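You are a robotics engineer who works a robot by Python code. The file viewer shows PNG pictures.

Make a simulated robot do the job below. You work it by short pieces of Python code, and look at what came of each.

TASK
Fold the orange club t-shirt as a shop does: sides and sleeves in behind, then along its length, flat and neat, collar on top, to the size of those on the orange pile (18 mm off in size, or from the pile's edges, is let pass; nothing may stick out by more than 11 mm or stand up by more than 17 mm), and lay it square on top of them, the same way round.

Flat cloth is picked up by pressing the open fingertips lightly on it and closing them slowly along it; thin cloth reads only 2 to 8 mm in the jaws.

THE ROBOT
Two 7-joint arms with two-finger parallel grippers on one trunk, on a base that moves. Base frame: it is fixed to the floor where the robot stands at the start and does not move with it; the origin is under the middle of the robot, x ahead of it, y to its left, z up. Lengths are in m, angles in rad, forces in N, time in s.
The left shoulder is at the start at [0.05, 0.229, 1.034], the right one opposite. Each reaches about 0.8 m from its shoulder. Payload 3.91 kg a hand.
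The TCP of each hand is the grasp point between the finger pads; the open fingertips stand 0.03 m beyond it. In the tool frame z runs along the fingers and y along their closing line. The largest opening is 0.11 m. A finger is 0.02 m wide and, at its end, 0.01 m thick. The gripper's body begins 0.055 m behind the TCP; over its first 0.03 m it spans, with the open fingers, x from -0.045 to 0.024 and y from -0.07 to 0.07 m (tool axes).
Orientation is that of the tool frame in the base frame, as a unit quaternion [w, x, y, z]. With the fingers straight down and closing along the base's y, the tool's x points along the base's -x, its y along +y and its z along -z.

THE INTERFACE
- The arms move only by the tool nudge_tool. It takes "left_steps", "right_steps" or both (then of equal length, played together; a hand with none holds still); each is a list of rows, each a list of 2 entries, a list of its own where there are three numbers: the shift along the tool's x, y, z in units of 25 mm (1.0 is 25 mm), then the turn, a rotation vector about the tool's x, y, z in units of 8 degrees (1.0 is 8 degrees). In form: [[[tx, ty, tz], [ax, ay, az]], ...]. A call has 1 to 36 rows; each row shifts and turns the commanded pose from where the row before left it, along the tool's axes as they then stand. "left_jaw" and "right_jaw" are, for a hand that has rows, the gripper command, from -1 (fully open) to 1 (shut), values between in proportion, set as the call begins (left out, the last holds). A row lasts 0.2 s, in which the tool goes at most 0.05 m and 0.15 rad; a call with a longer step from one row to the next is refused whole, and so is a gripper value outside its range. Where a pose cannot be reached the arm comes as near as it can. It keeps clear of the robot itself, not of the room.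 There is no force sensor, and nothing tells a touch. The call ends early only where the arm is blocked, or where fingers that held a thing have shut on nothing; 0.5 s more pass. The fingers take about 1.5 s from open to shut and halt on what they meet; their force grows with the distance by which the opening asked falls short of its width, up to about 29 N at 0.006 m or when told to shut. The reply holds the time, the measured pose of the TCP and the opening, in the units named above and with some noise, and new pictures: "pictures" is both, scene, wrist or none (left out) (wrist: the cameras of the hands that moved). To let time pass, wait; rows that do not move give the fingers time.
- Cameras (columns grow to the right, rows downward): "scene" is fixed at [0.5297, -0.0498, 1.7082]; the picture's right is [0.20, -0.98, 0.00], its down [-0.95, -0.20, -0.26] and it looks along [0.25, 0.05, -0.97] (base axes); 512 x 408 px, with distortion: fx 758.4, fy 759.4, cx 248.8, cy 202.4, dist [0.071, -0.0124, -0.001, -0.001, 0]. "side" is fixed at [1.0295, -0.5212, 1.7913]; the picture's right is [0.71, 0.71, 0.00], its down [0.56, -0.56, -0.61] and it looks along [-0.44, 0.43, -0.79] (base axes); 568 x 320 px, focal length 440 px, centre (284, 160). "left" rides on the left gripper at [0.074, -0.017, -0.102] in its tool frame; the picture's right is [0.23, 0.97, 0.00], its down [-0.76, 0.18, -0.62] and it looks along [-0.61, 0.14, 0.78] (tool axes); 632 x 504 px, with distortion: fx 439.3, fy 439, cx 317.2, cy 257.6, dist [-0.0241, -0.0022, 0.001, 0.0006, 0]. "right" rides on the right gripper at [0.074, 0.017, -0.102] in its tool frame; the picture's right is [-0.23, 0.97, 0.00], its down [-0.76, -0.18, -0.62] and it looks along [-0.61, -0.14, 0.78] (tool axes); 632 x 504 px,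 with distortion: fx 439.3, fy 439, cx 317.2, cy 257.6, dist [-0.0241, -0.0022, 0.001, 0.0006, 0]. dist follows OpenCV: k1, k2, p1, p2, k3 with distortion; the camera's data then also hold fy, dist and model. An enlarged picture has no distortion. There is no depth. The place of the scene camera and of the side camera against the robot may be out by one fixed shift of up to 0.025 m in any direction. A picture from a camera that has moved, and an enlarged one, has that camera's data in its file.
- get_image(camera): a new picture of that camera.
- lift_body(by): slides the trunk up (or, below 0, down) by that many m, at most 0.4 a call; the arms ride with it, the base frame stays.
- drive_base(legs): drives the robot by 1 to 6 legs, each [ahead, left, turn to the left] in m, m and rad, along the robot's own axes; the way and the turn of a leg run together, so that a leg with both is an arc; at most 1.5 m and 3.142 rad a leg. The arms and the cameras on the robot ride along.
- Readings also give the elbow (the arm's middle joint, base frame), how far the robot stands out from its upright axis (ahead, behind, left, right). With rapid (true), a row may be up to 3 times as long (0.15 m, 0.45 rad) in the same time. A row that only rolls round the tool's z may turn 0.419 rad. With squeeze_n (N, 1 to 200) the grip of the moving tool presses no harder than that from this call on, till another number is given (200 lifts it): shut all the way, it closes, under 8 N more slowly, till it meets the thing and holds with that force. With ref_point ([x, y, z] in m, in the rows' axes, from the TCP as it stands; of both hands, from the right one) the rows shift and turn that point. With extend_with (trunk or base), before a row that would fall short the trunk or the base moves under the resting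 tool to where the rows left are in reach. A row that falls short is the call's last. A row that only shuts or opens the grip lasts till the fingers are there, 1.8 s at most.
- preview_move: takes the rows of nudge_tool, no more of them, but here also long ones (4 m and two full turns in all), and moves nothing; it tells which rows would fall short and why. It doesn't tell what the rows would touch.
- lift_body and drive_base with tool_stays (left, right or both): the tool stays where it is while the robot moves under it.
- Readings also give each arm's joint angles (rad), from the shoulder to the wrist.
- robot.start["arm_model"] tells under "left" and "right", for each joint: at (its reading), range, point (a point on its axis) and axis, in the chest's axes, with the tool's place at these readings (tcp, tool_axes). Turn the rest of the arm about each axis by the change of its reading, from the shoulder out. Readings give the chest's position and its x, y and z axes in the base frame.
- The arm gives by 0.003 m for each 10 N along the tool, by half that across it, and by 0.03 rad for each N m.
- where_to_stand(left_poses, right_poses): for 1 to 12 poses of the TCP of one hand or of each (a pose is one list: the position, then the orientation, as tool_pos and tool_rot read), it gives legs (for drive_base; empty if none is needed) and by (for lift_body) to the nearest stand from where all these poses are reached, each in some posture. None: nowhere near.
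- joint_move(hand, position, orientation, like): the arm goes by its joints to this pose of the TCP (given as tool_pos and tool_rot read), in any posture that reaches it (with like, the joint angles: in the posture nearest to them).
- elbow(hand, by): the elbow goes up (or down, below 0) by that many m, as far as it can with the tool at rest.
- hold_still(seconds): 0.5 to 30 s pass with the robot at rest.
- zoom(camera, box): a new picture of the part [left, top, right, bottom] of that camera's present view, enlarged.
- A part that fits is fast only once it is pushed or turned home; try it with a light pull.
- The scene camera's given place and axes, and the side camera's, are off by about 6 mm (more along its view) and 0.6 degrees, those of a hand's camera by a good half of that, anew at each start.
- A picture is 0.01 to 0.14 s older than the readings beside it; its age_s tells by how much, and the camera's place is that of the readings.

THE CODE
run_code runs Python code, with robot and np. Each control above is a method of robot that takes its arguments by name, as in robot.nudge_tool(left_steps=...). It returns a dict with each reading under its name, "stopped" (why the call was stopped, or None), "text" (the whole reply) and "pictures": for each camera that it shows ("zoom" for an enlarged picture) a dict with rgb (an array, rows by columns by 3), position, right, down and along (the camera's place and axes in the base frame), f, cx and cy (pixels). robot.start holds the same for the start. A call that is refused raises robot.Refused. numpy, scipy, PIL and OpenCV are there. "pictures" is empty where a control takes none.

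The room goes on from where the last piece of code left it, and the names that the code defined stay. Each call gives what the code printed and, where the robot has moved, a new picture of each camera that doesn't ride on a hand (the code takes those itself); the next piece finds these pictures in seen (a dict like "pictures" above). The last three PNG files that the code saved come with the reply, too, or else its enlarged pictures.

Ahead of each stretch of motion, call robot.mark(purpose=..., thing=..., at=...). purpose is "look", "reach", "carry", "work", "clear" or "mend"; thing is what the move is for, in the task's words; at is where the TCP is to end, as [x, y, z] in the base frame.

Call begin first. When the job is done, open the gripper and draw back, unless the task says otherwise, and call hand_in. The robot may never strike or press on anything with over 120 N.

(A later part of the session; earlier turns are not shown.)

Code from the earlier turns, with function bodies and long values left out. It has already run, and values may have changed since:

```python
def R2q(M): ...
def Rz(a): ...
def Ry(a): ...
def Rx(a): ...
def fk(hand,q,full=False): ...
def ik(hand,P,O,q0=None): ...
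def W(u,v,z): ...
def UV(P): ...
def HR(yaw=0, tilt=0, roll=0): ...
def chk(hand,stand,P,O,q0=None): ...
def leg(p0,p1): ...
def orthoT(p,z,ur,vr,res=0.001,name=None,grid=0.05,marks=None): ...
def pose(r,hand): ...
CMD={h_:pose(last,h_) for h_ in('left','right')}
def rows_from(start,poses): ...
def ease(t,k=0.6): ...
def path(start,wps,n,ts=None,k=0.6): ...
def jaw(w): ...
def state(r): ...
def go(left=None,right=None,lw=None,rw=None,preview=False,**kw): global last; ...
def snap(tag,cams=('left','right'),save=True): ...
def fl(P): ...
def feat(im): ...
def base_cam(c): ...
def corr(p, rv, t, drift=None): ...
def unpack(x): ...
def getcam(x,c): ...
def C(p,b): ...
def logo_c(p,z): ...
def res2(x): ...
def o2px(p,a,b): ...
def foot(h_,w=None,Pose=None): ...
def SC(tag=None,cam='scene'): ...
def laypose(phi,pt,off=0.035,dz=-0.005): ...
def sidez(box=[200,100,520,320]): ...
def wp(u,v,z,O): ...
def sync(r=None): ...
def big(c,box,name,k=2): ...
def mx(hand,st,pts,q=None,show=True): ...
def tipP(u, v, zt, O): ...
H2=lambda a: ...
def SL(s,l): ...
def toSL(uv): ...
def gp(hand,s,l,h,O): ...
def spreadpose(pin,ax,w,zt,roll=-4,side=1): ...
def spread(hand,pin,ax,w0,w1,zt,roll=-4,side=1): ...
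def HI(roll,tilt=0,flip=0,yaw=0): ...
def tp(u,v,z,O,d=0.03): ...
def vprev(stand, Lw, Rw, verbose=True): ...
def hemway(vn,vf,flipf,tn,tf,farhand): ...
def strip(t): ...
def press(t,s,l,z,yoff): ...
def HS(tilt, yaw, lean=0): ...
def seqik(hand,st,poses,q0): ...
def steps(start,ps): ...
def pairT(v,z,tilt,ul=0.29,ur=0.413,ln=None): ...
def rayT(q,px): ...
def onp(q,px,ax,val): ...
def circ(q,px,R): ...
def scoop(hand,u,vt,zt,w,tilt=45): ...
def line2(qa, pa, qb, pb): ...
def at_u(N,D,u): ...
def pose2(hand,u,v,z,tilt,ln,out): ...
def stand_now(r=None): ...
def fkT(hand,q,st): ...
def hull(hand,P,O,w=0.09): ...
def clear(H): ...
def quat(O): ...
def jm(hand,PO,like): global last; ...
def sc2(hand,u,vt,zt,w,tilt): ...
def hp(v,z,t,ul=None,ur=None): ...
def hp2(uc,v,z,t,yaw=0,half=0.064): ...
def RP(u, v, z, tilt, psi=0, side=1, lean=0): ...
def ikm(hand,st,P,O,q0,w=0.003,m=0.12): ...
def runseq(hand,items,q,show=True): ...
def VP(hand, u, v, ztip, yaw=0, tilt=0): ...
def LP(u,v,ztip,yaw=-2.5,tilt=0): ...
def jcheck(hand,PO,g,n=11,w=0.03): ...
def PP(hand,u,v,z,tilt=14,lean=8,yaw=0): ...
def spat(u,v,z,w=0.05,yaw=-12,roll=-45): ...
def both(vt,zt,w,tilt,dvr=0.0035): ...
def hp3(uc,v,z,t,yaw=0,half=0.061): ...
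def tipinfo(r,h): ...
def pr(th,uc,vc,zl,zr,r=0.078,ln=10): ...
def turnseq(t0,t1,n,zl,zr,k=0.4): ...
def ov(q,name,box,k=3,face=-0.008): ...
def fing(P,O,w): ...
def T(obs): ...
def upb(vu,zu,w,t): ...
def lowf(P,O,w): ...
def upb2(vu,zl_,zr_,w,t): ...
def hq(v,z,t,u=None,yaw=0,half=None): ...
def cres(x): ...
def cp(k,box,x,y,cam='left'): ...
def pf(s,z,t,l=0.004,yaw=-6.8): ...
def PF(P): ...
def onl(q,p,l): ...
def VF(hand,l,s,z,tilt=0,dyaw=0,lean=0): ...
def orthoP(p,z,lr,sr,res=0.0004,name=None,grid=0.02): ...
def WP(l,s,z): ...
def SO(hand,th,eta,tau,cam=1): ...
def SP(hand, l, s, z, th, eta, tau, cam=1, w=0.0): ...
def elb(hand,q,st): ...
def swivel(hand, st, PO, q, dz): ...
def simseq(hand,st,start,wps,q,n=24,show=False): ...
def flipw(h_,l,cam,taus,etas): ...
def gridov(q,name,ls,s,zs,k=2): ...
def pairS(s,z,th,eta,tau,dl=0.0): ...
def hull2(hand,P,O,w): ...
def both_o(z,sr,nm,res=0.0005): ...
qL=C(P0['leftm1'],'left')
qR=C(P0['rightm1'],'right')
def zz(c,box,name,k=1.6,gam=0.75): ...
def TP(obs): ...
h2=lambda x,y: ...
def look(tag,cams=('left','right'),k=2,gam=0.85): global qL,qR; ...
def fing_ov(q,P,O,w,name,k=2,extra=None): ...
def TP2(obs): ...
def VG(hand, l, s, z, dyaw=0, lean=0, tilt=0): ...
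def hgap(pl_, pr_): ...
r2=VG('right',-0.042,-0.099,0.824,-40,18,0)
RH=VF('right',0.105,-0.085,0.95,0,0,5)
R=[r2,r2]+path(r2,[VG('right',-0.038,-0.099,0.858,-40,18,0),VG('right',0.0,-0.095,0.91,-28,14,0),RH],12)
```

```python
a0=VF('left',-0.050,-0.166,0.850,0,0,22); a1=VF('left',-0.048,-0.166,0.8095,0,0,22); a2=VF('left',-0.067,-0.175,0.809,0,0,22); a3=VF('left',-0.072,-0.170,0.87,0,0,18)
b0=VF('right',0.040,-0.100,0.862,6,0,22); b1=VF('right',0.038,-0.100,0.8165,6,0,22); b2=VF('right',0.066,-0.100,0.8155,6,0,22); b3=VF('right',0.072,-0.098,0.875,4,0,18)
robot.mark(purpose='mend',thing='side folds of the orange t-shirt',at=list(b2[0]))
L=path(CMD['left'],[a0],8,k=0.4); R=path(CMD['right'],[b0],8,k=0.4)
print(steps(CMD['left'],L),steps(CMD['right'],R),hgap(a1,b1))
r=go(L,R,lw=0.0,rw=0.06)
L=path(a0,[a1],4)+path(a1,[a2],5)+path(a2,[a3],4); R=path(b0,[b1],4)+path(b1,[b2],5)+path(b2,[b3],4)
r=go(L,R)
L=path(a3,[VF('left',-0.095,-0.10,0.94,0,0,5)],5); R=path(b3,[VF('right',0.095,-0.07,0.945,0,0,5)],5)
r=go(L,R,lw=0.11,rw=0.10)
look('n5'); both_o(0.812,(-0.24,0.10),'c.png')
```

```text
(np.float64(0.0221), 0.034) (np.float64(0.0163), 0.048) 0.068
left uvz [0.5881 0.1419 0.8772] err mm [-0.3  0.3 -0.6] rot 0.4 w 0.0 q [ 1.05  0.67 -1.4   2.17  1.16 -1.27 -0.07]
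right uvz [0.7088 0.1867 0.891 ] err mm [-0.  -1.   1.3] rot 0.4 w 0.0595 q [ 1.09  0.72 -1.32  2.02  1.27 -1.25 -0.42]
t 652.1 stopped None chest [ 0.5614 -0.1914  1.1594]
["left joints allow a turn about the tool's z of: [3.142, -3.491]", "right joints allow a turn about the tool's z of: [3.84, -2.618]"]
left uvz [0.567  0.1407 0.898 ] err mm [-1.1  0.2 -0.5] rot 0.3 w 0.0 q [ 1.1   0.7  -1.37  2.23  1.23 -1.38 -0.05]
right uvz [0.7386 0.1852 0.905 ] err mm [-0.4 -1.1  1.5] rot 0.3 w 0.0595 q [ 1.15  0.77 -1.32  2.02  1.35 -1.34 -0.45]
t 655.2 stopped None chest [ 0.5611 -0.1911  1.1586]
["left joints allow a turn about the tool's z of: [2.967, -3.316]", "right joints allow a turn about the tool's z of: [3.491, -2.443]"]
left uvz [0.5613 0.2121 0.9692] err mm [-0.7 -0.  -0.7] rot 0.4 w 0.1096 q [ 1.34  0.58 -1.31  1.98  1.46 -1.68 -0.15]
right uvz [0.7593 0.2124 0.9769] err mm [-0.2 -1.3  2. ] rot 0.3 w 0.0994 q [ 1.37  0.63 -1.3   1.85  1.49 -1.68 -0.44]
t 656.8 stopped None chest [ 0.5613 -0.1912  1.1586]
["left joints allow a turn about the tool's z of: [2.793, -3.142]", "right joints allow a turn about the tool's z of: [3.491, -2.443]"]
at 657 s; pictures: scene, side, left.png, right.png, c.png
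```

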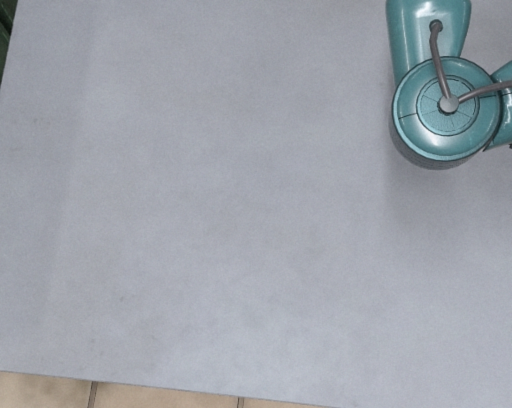

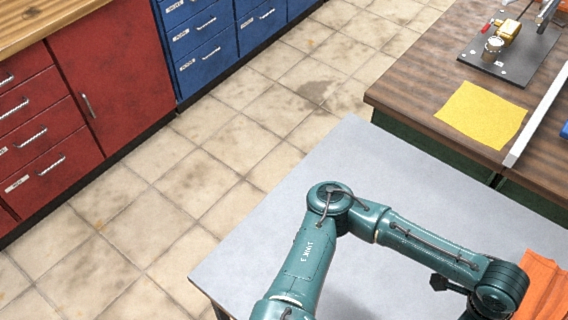

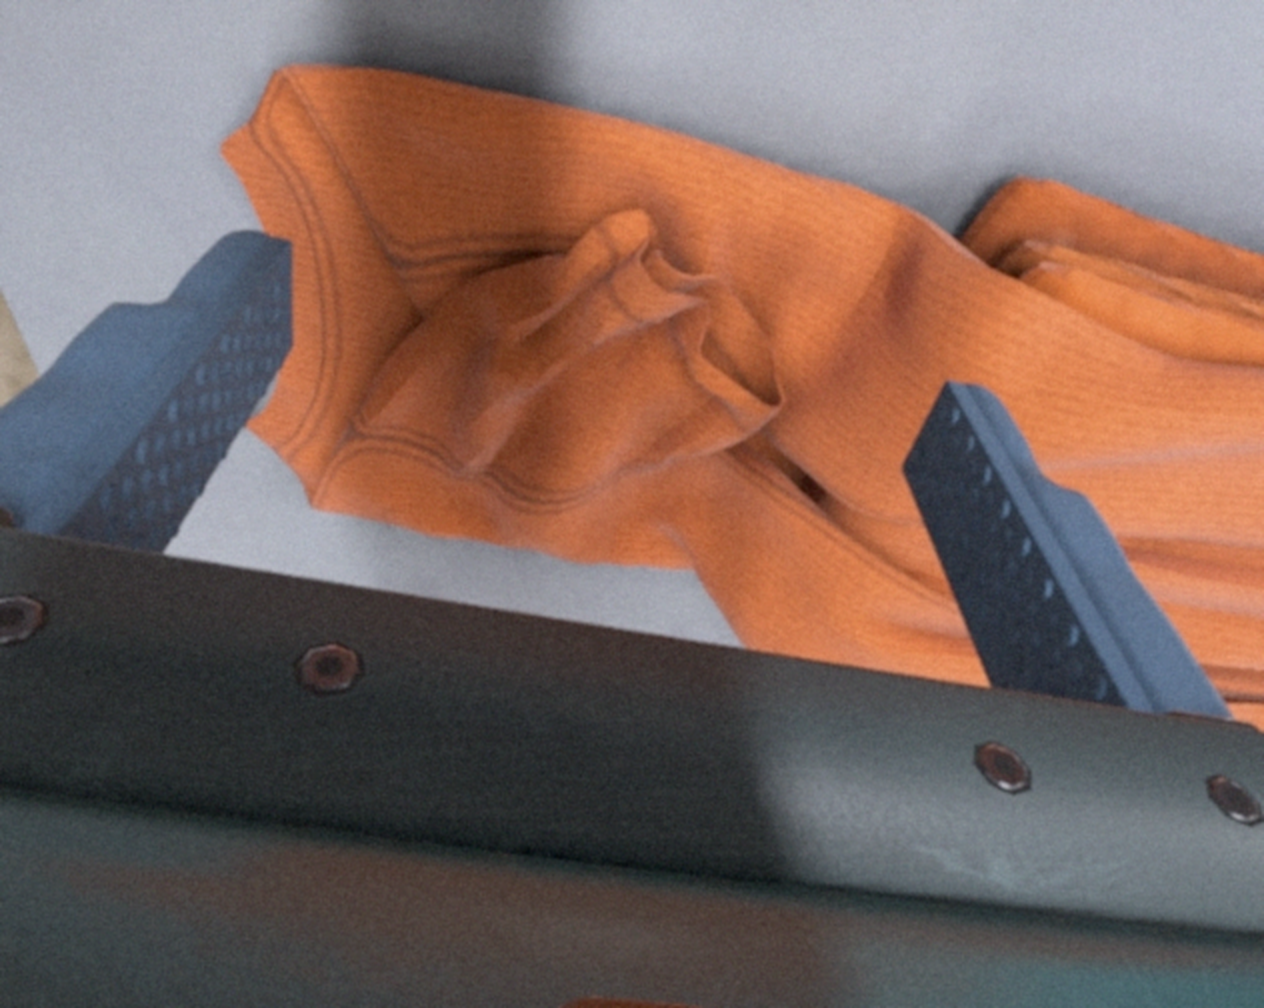

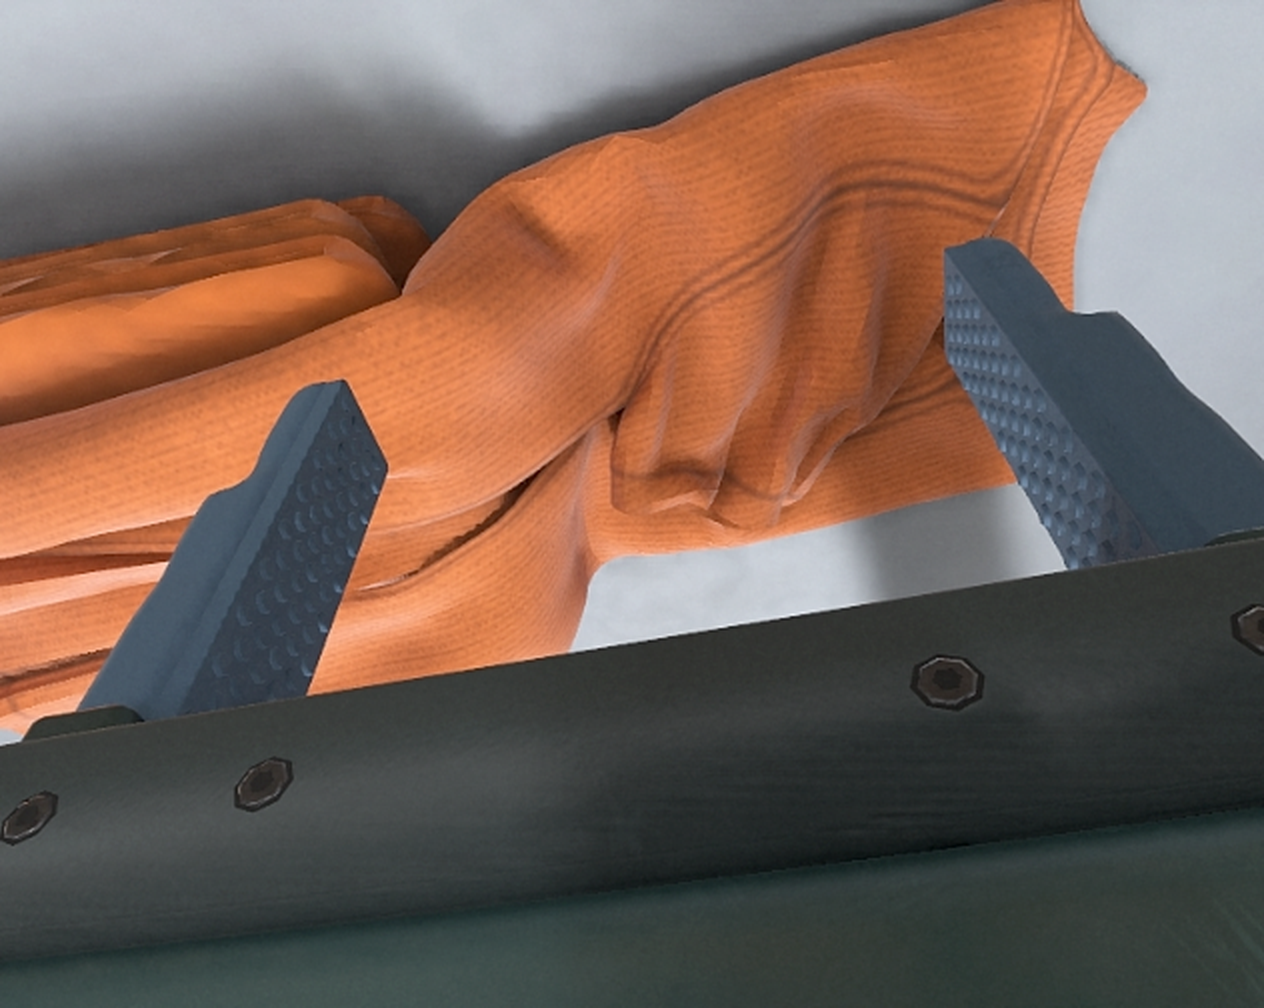

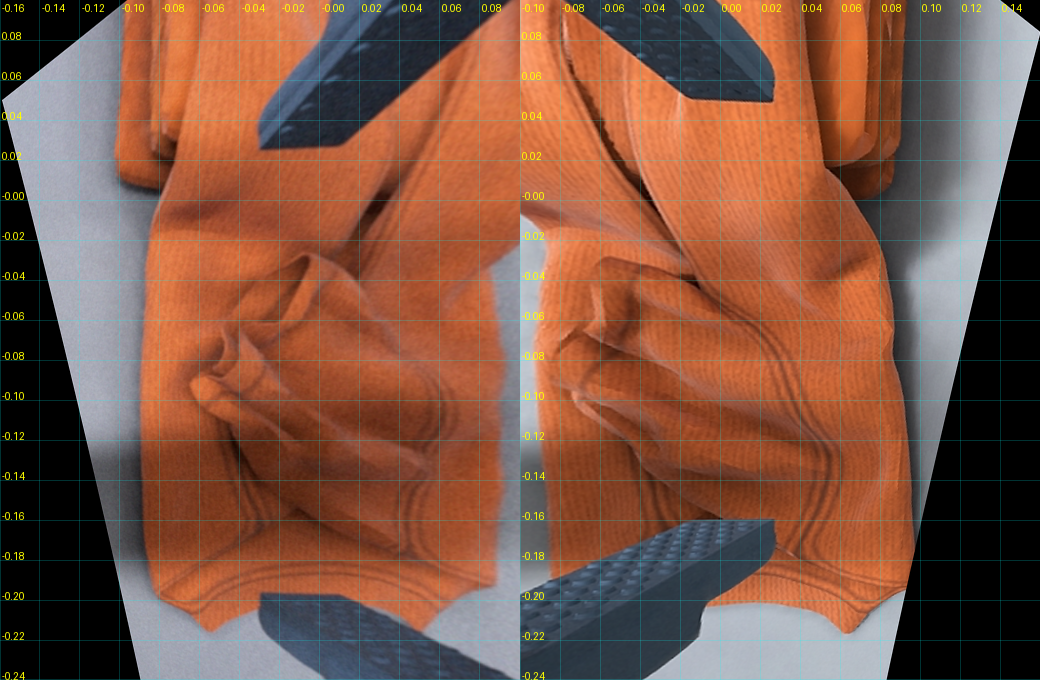

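```python
Lh=VF('left',-0.095,0.08,0.965,8,0,5); Rh=VF('right',0.085,0.08,0.965,8,0,5)
robot.mark(purpose='mend',thing='lower half of the orange t-shirt',at=list(Rh[0]))
L=path(CMD['left'],[Lh],7); R=path(CMD['right'],[Rh],7)
print(steps(CMD['left'],L),steps(CMD['right'],R))
r=go(L,R)
look('n6'); both_o(0.866,(-0.06,0.27),'c.png')
```

```text
(np.float64(0.0339), 0.027) (np.float64(0.0281), 0.027)
left uvz [0.587  0.3861 0.9948] err mm [-0.4 -0.1  0.2] rot 0.5 w 0.1096 q [ 1.46  0.38 -1.31  1.3   1.35 -1.59 -0.63]
right uvz [0.7699 0.3589 0.9961] err mm [-0.7 -0.5  1.5] rot 0.4 w 0.0994 q [ 1.46  0.36 -1.3   1.24  1.36 -1.6  -0.8 ]
t 658.8 stopped None chest [ 0.5613 -0.1914  1.1592]
["left joints allow a turn about the tool's z of: [2.269, -3.665]", "right joints allow a turn about the tool's z of: [3.84, -2.094]"]
at 659 s; pictures: scene, side, left.png, right.png, c.png
```

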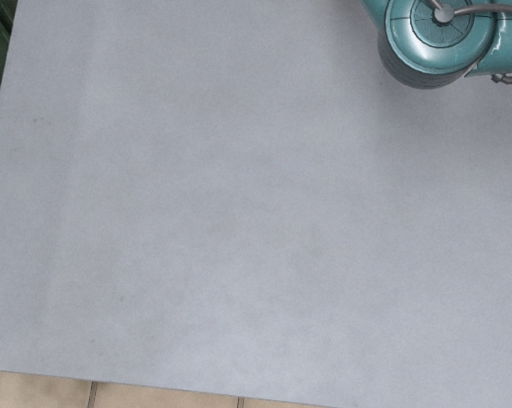

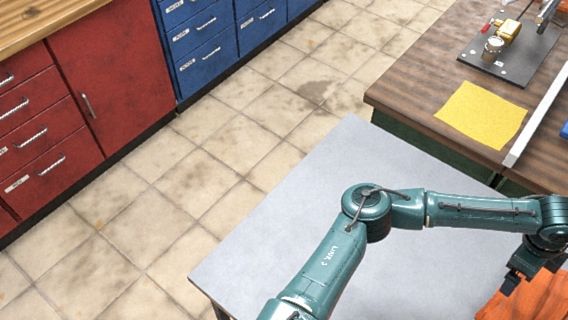

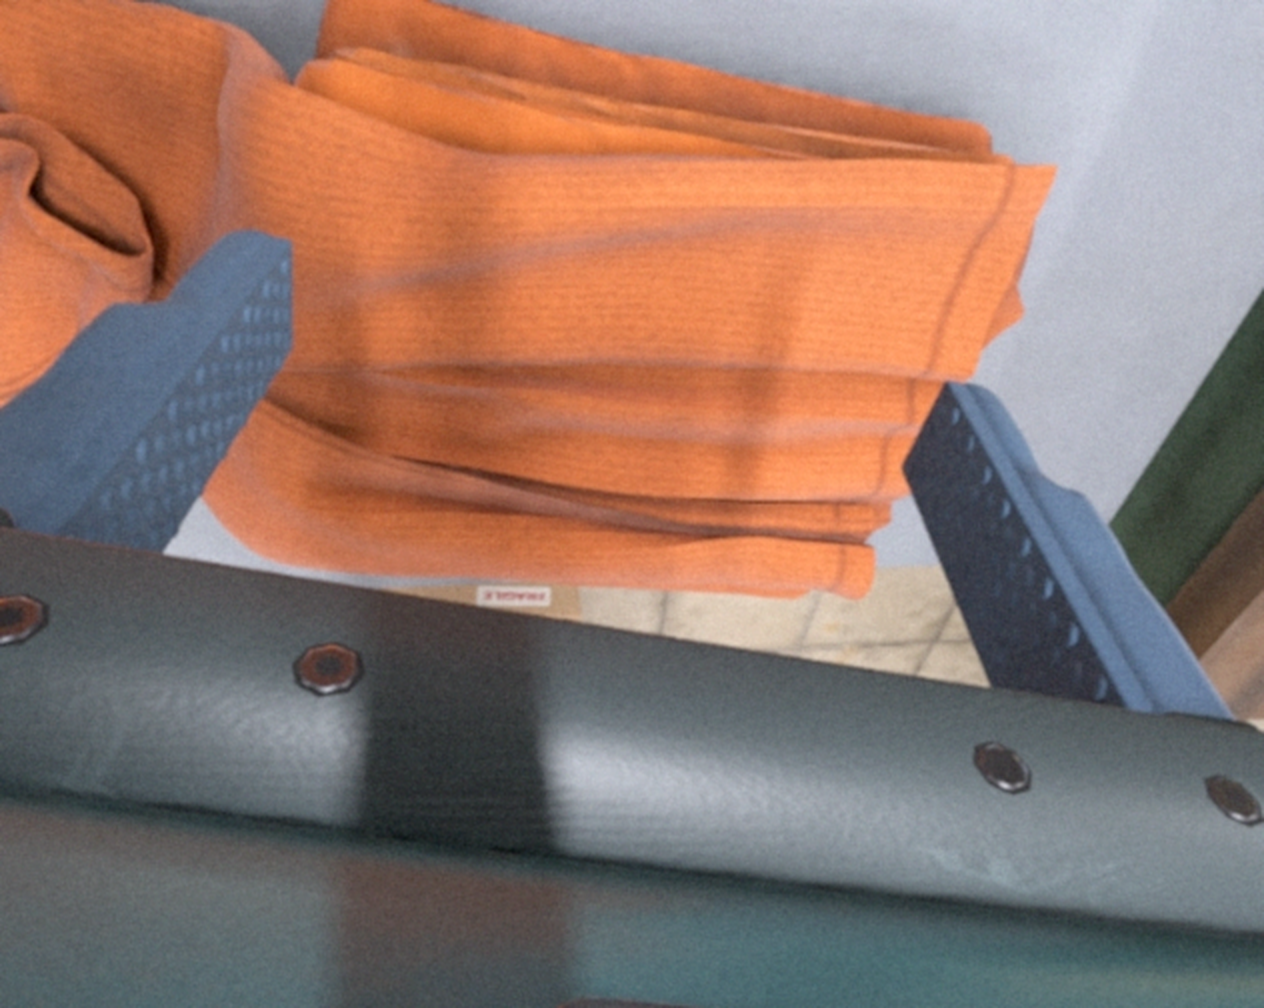

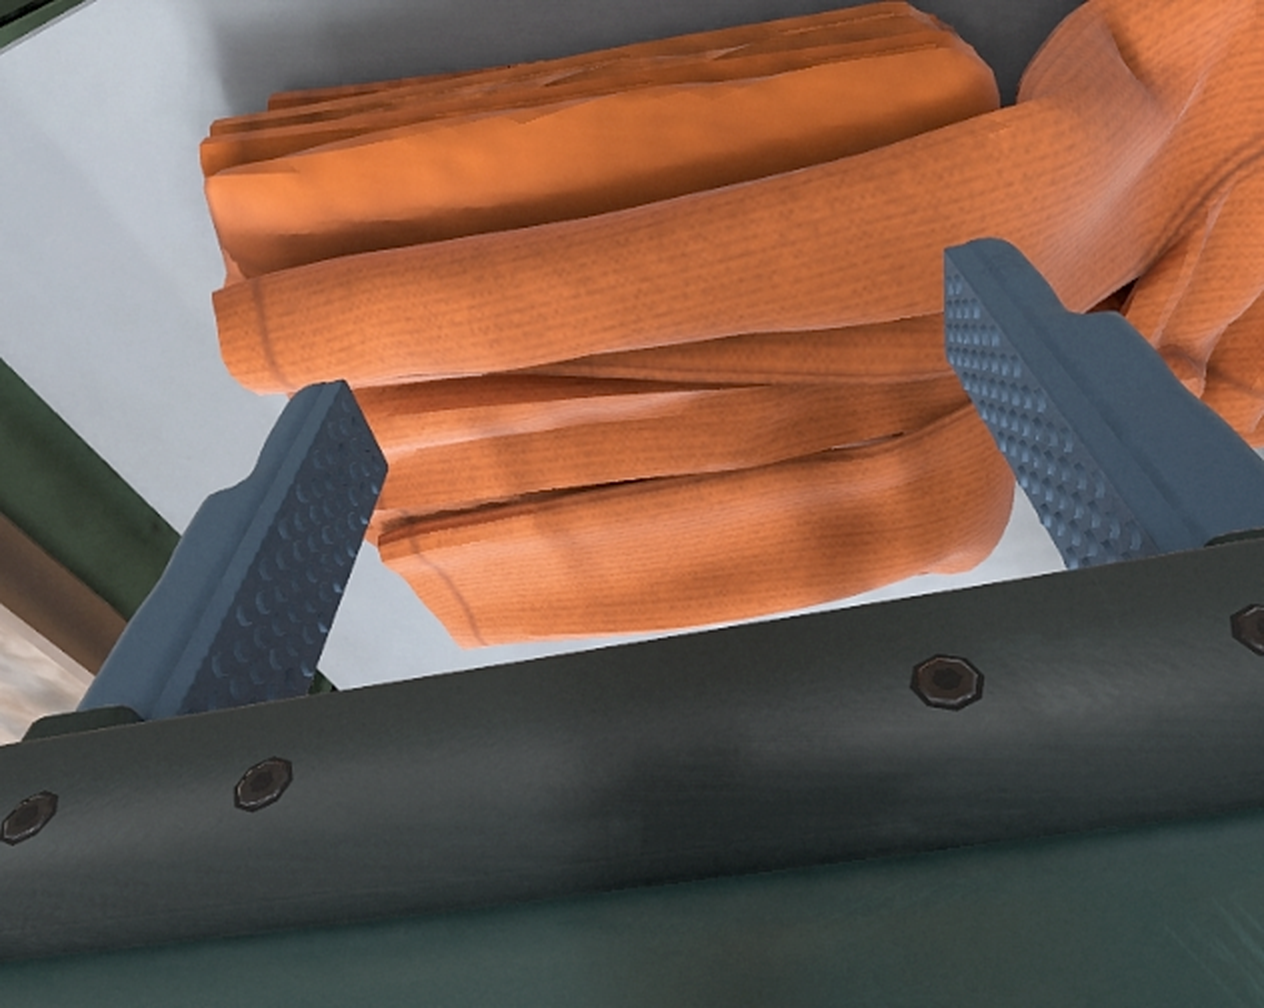

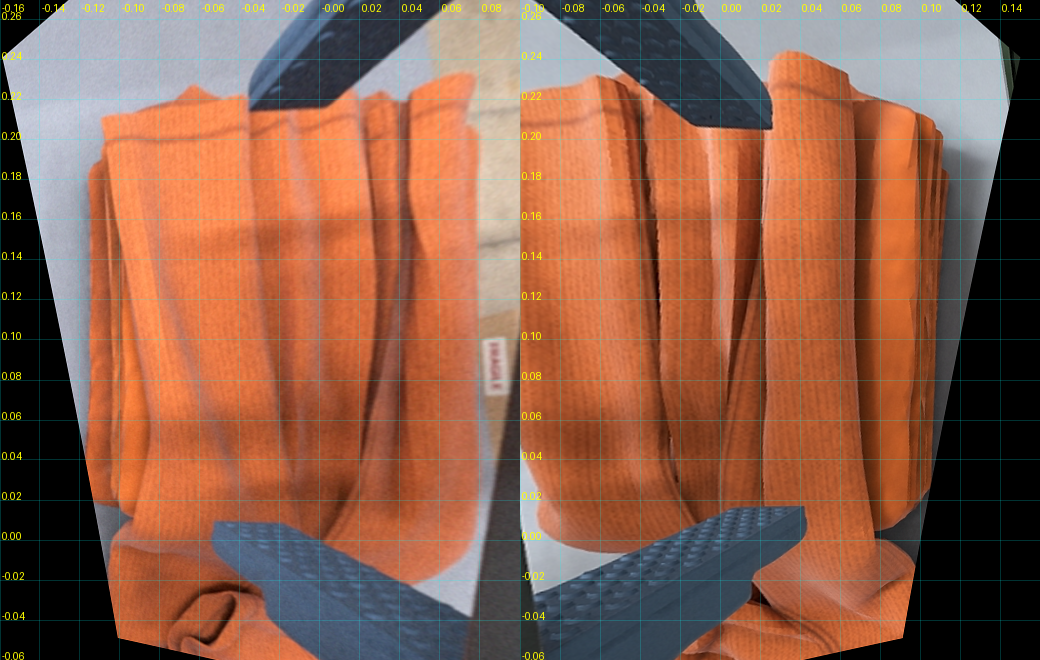

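```python
za=zz('left',[370,160,500,310],'a.png',2); zb=zz('right',[80,110,260,290],'b.png',2)
for nm,a,b in [('L corner',(1056,166),(458,647)),('L flap edge',(976,376),(380,540)),('R roll top',(873,548),(250,392)),('R roll out',(866,597),(214,293))]:
    print(nm,TP2([(qL,h2(*a)),(qR,h2(*b))]))
```

```text
a.png (1264, 1008)
b.png (1264, 1008)
L corner (array([-0.1103,  0.2121,  0.8718]), [0.0041, 0.0041])
L flap edge (array([-0.0427,  0.2207,  0.8728]), [0.0011, 0.0011])
R roll top (array([0.0367, 0.222 , 0.8795]), [0.0061, 0.0061])
R roll out (array([0.0665, 0.2273, 0.8737]), [0.0009, 0.0009])
at 659 s; pictures: a.png, b.png
```

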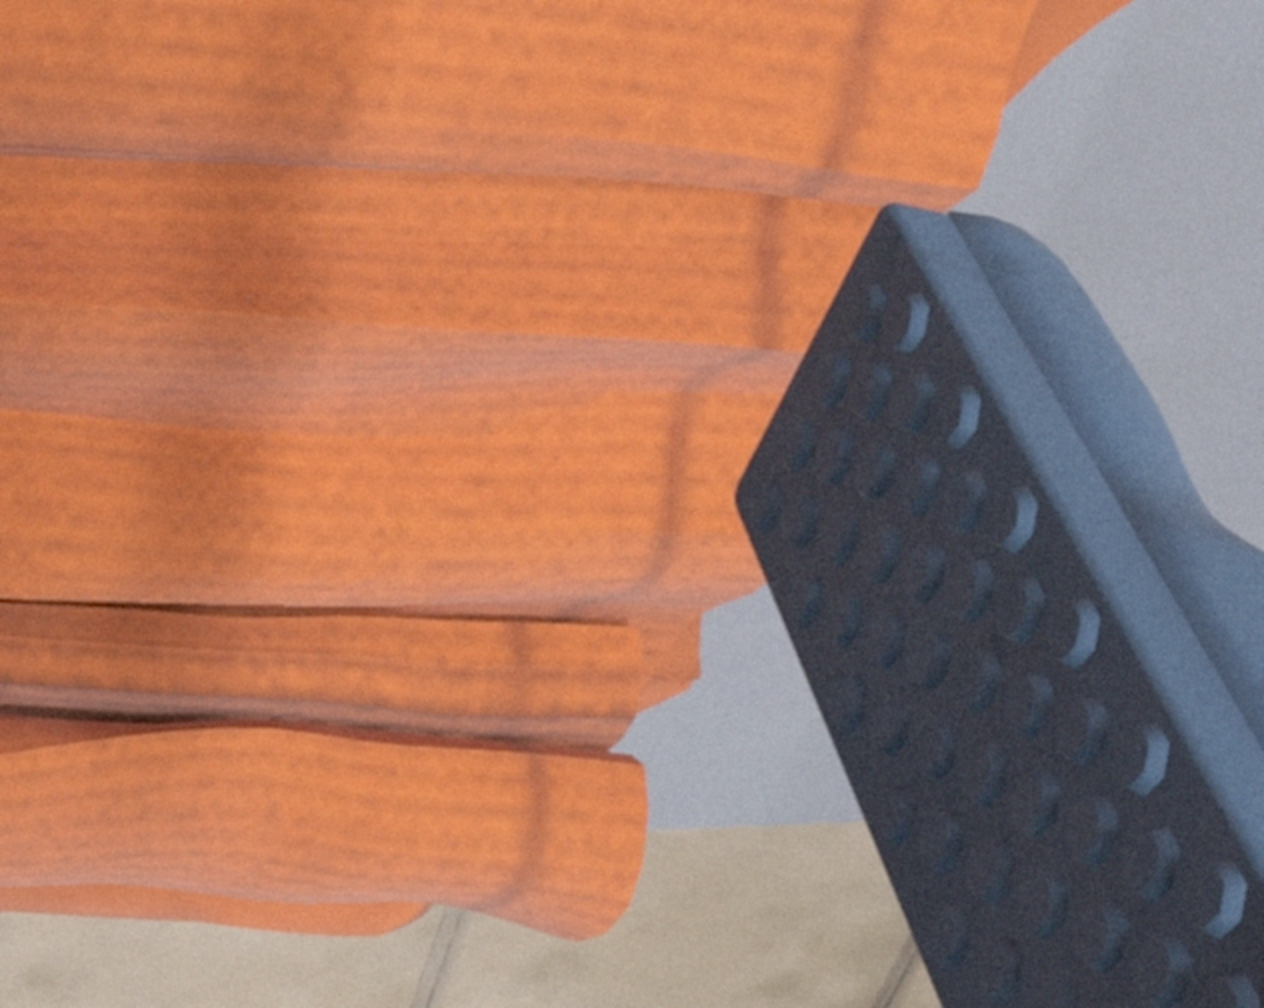

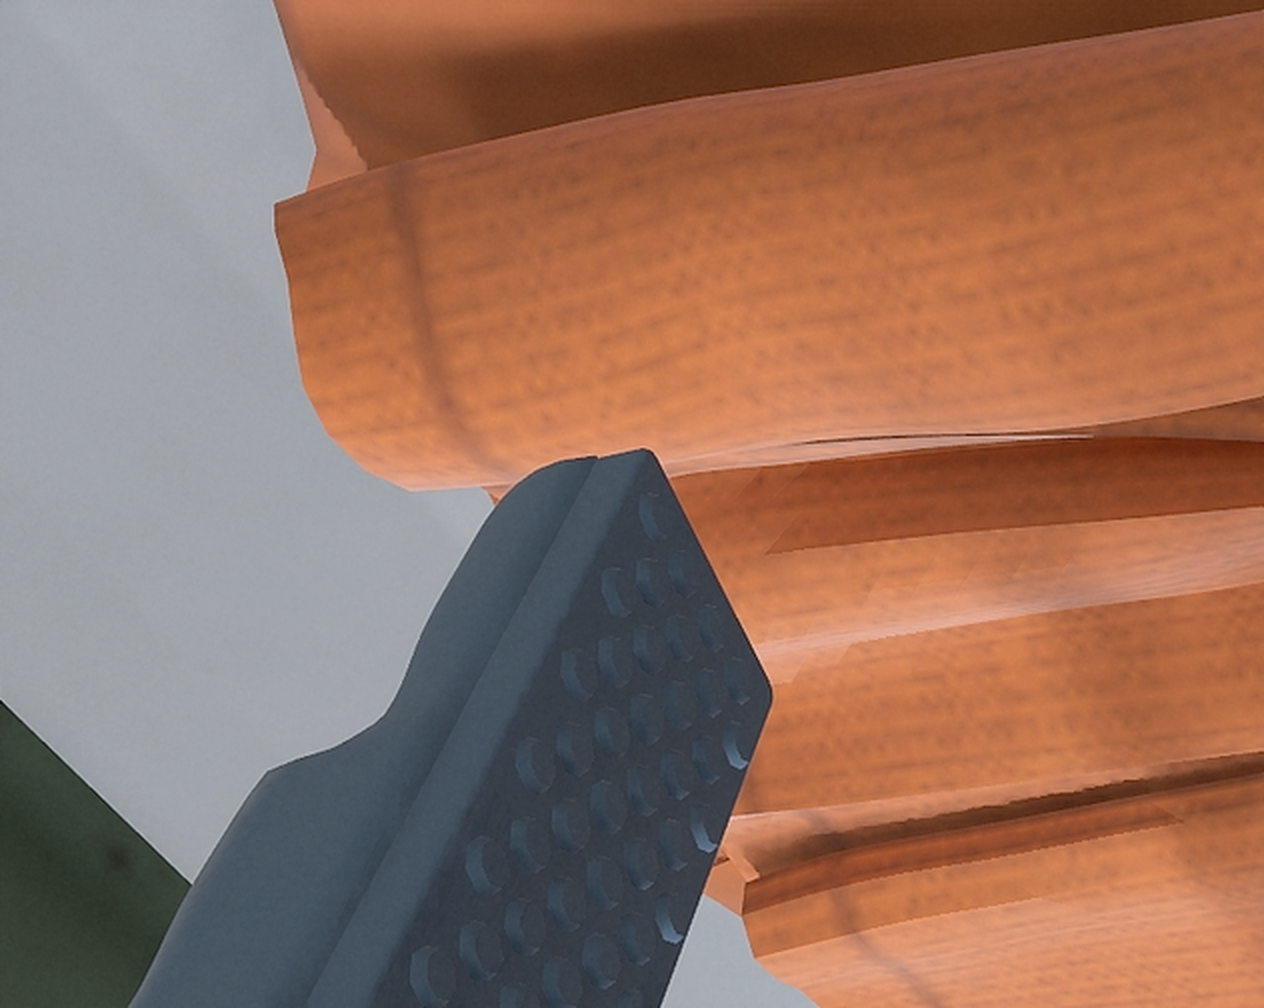

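```python
def zerr(r):
    return {h:round(float((pose(r,h)[0][2]-CMD[h][0][2])*1000),1) for h in('left','right')}
a0=VF('left',-0.068,0.055,0.895,0,0,15); a1=VF('left',-0.068,0.055,0.862,0,0,15); a2=VF('left',-0.074,0.055,0.862,0,0,15)
b0=VF('right',0.054,0.085,0.90,0,0,15); b1=VF('right',0.054,0.085,0.8685,0,0,15); b2=VF('right',0.071,0.085,0.8688,0,-5,15)
robot.mark(purpose='mend',thing='lower half of the orange t-shirt',at=list(b2[0]))
L=path(CMD['left'],[a0],7,k=0.3); R=path(CMD['right'],[b0],7,k=0.3)
L+=path(a0,[a1],4,k=0.5); R+=path(b0,[b1],4,k=0.5)
print(steps(CMD['left'],L),steps(CMD['right'],R),hgap(a1,b1))
r=go(L,R,lw=0.0,rw=0.08); print(zerr(r))
```

```text
(np.float64(0.0128), 0.037) (np.float64(0.0119), 0.037) 0.085
left uvz [0.6062 0.3622 0.8922] err mm [ 0.2 -0.1  1.2] rot 0.3 w 0.0 q [ 1.25  0.37 -1.3   1.24  1.41 -1.41 -0.71]
right uvz [0.7463 0.3715 0.9011] err mm [-0.1 -0.7  3.6] rot 0.2 w 0.0794 q [ 1.3   0.26 -1.28  0.98  1.45 -1.44 -0.96]
t 661.5 stopped None chest [ 0.5611 -0.1919  1.1596]
["left joints allow a turn about the tool's z of: [2.269, -3.665]", "right joints allow a turn about the tool's z of: [4.014, -1.92]"]
{'left': 1.2, 'right': 3.6}
at 662 s; pictures: scene, side
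```

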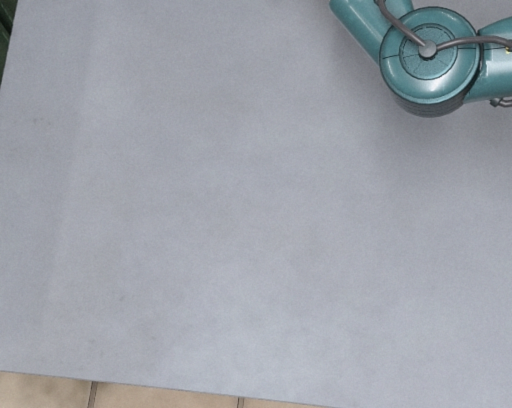

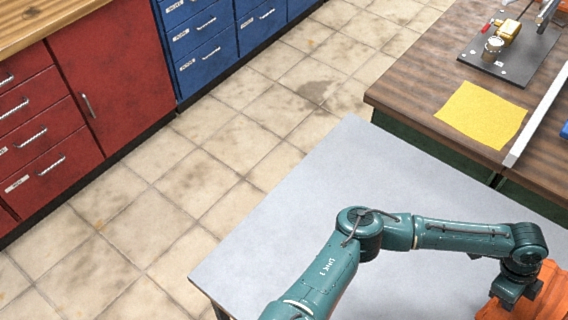

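```python
b2=VF('right',0.071,0.085,0.8695,0,-5,15)
L=path(a1,[a2],5); R=path(b1,[b2],5)
a3=VF('left',-0.088,0.175,0.905,28,0,12); b3=VF('right',0.056,0.175,0.91,30,0,12)
L+=path(a2,[VF('left',-0.075,0.06,0.895,2,0,15),a3],9,k=0.4); R+=path(b2,[VF('right',0.073,0.088,0.903,2,-5,15),b3],9,k=0.4)
print(steps(CMD['left'],L),steps(CMD['right'],R),hgap(a3,b3))
r=go(L,R); print(zerr(r))
look('n7'); both_o(0.866,(-0.02,0.27),'c.png')
```

```text
(np.float64(0.0193), 0.075) (np.float64(0.0182), 0.083) 0.091
left uvz [0.604  0.4704 0.9311] err mm [1.  0.2 0.2] rot 0.1 w 0.0 q [ 1.32  0.36 -1.34  1.16  1.09 -1.12 -0.75]
right uvz [0.7567 0.4467 0.9367] err mm [-1.   0.1  1.3] rot 0.6 w 0.0796 q [ 1.33  0.3  -1.34  1.1   1.12 -1.08 -0.89]
t 664.8 stopped None chest [ 0.5615 -0.1912  1.1584]
["left joints allow a turn about the tool's z of: [2.269, -4.538]", "right joints allow a turn about the tool's z of: [4.538, -2.094]"]
{'left': 0.2, 'right': 1.3}
at 665 s; pictures: scene, side, left.png, right.png, c.png
```

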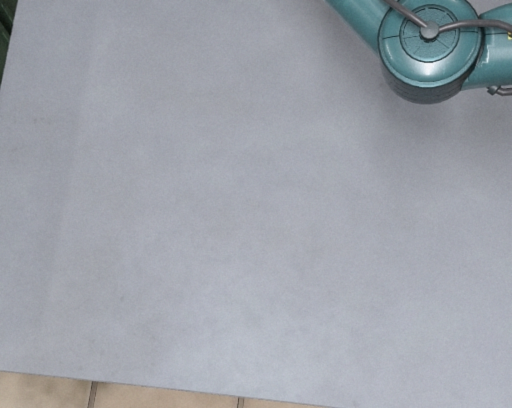

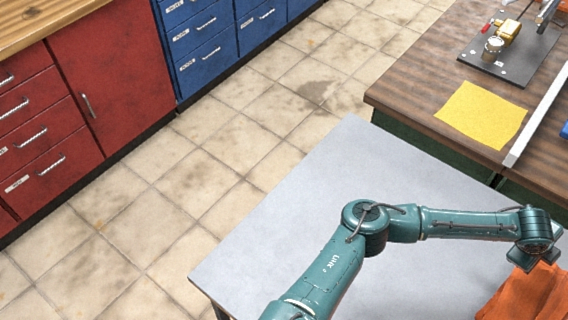

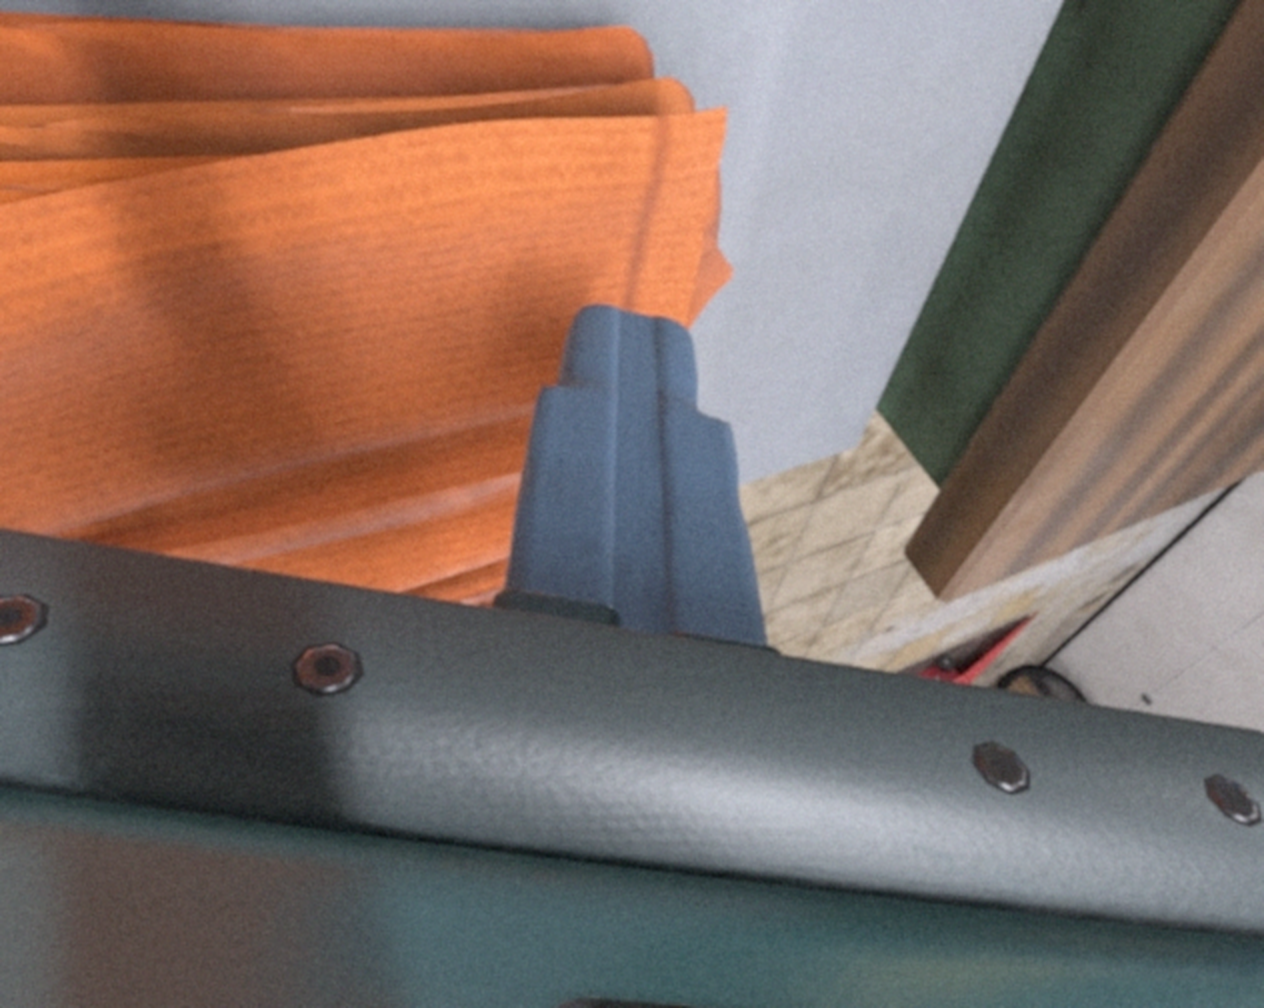

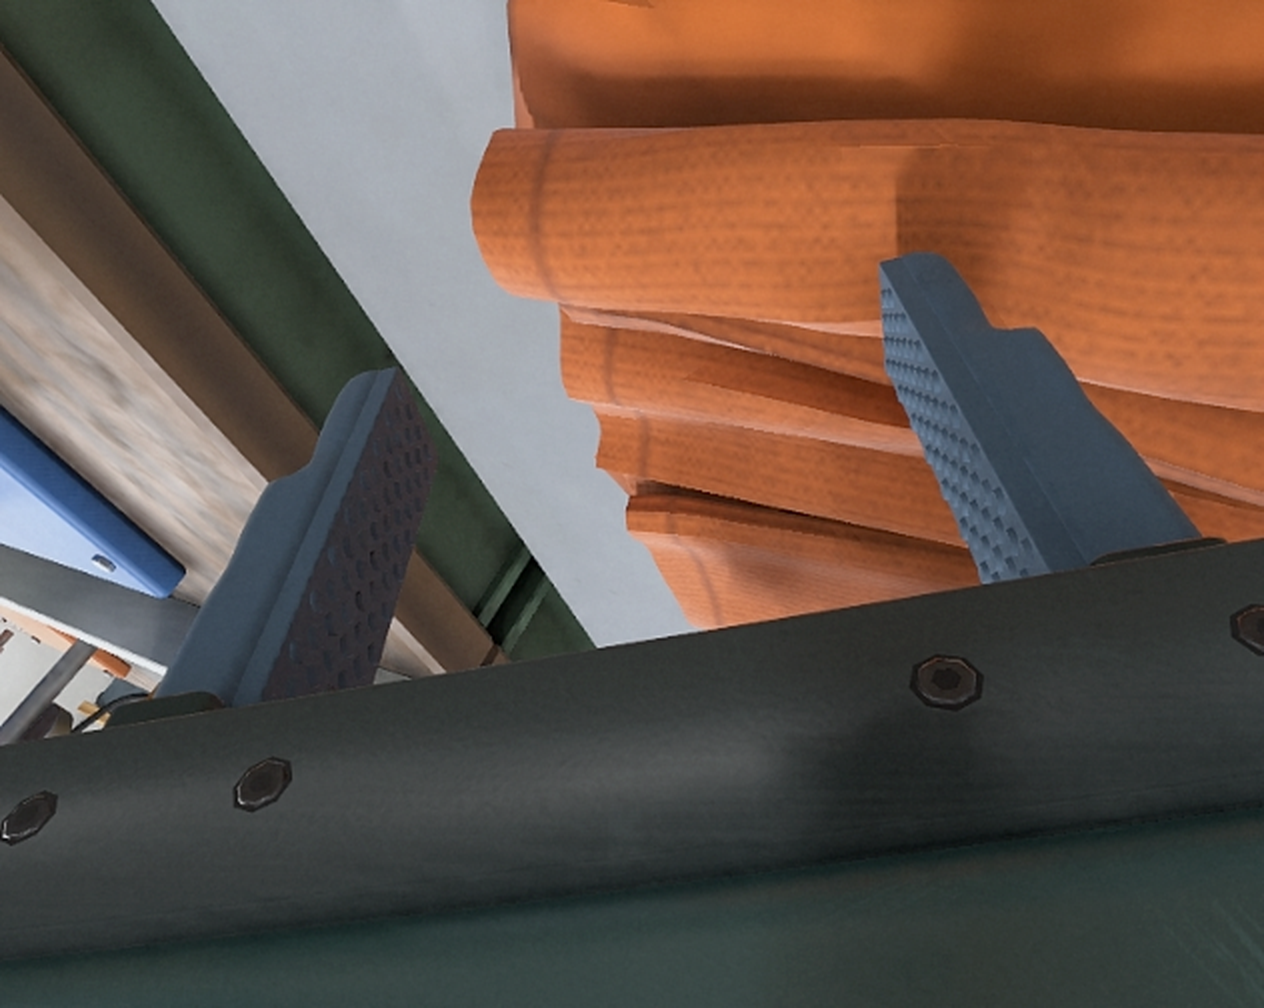

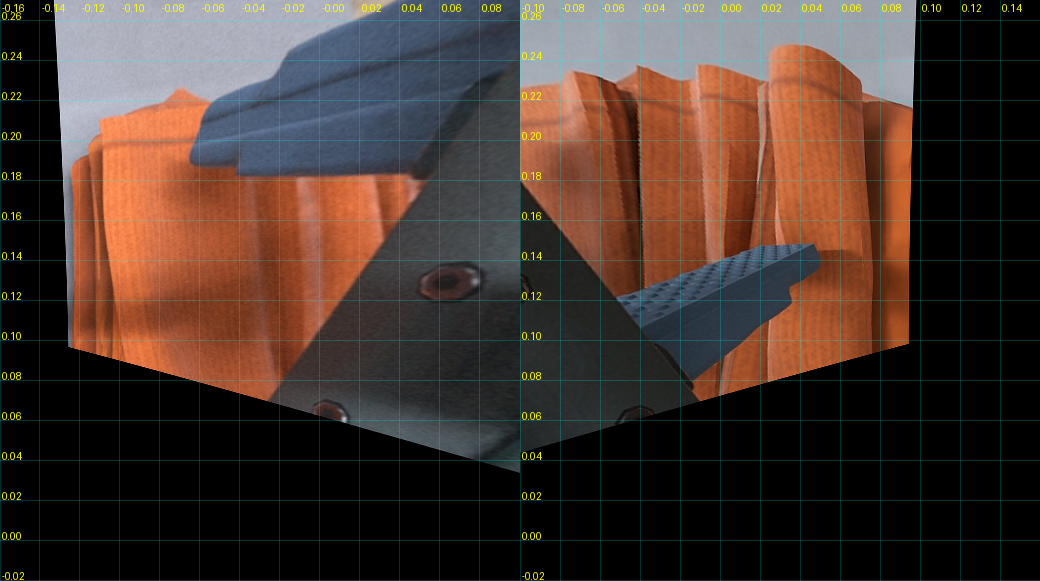

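```python
a4=VF('left',-0.094,0.180,0.8645,28,0,12); a5=VF('left',-0.072,0.180,0.8645,28,0,12); a6=VF('left',-0.072,0.165,0.92,22,0,10)
b4=VF('right',0.050,0.180,0.8725,30,0,12); b5=VF('right',0.075,0.178,0.873,30,0,12); b6=VF('right',0.078,0.16,0.925,24,0,10)
robot.mark(purpose='mend',thing='hem corners of the orange t-shirt',at=list(b5[0]))
L=[a3]*2+path(a3,[a4],6); R=[b3]*2+path(b3,[b4],6)
r=go(L,R,rw=0.0); print(zerr(r))
L=path(a4,[a5],5)+path(a5,[VF('left',-0.072,0.178,0.89,27,0,12),VF('left',-0.085,0.11,0.945,12,0,8)],8); R=path(b4,[b5],5)+path(b5,[VF('right',0.076,0.176,0.90,29,0,12),VF('right',0.08,0.11,0.95,12,0,8)],8)
print(steps(CMD['left'],L),steps(CMD['right'],R))
r=go(L[:8],R[:8]); r=go(L[8:],R[8:],lw=0.10,rw=0.10)
look('n8'); both_o(0.866,(-0.02,0.27),'c.png')
```

```text
left uvz [0.5982 0.4752 0.8913] err mm [ 0.4 -0.8  0.9] rot 0.1 w 0.0 q [ 1.26  0.35 -1.35  1.1   1.06 -1.04 -0.79]
right uvz [0.7519 0.4516 0.9021] err mm [-0.6 -0.9  4.2] rot 0.3 w 0.0 q [ 1.28  0.26 -1.35  1.03  1.09 -1.01 -0.9 ]
t 667.7 stopped None chest [ 0.5612 -0.192   1.1585]
["left joints allow a turn about the tool's z of: [2.269, -4.538]", "right joints allow a turn about the tool's z of: [4.538, -2.094]"]
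{'left': 0.9, 'right': 4.2}
(np.float64(0.018), 0.054) (np.float64(0.0169), 0.061)
left uvz [0.6185 0.4666 0.9325] err mm [ 0.3 -0.5  0. ] rot 0.5 w 0.0 q [ 1.35  0.29 -1.35  1.08  1.14 -1.17 -0.78]
right uvz [0.7767 0.4417 0.9417] err mm [-0.6  0.4  1. ] rot 0.3 w 0.0 q [ 1.36  0.32 -1.33  1.07  1.19 -1.14 -0.94]
t 670.3 stopped None chest [ 0.5614 -0.1914  1.1588]
["left joints allow a turn about the tool's z of: [2.269, -4.363]", "right joints allow a turn about the tool's z of: [4.538, -2.094]"]
left uvz [0.5995 0.4125 0.9739] err mm [-0.2 -0.1 -0.2] rot 0.1 w 0.1 q [ 1.42  0.34 -1.3   1.22  1.28 -1.48 -0.69]
right uvz [0.7714 0.3876 0.9802] err mm [ 0.2 -0.   1.1] rot 0.4 w 0.1004 q [ 1.43  0.34 -1.3   1.16  1.32 -1.48 -0.87]
t 671.8 stopped None chest [ 0.5614 -0.1914  1.1588]
["left joints allow a turn about the tool's z of: [2.269, -4.363]", "right joints allow a turn about the tool's z of: [4.538, -2.094]"]
at 672 s; pictures: scene, side, left.png, right.png, c.png
```

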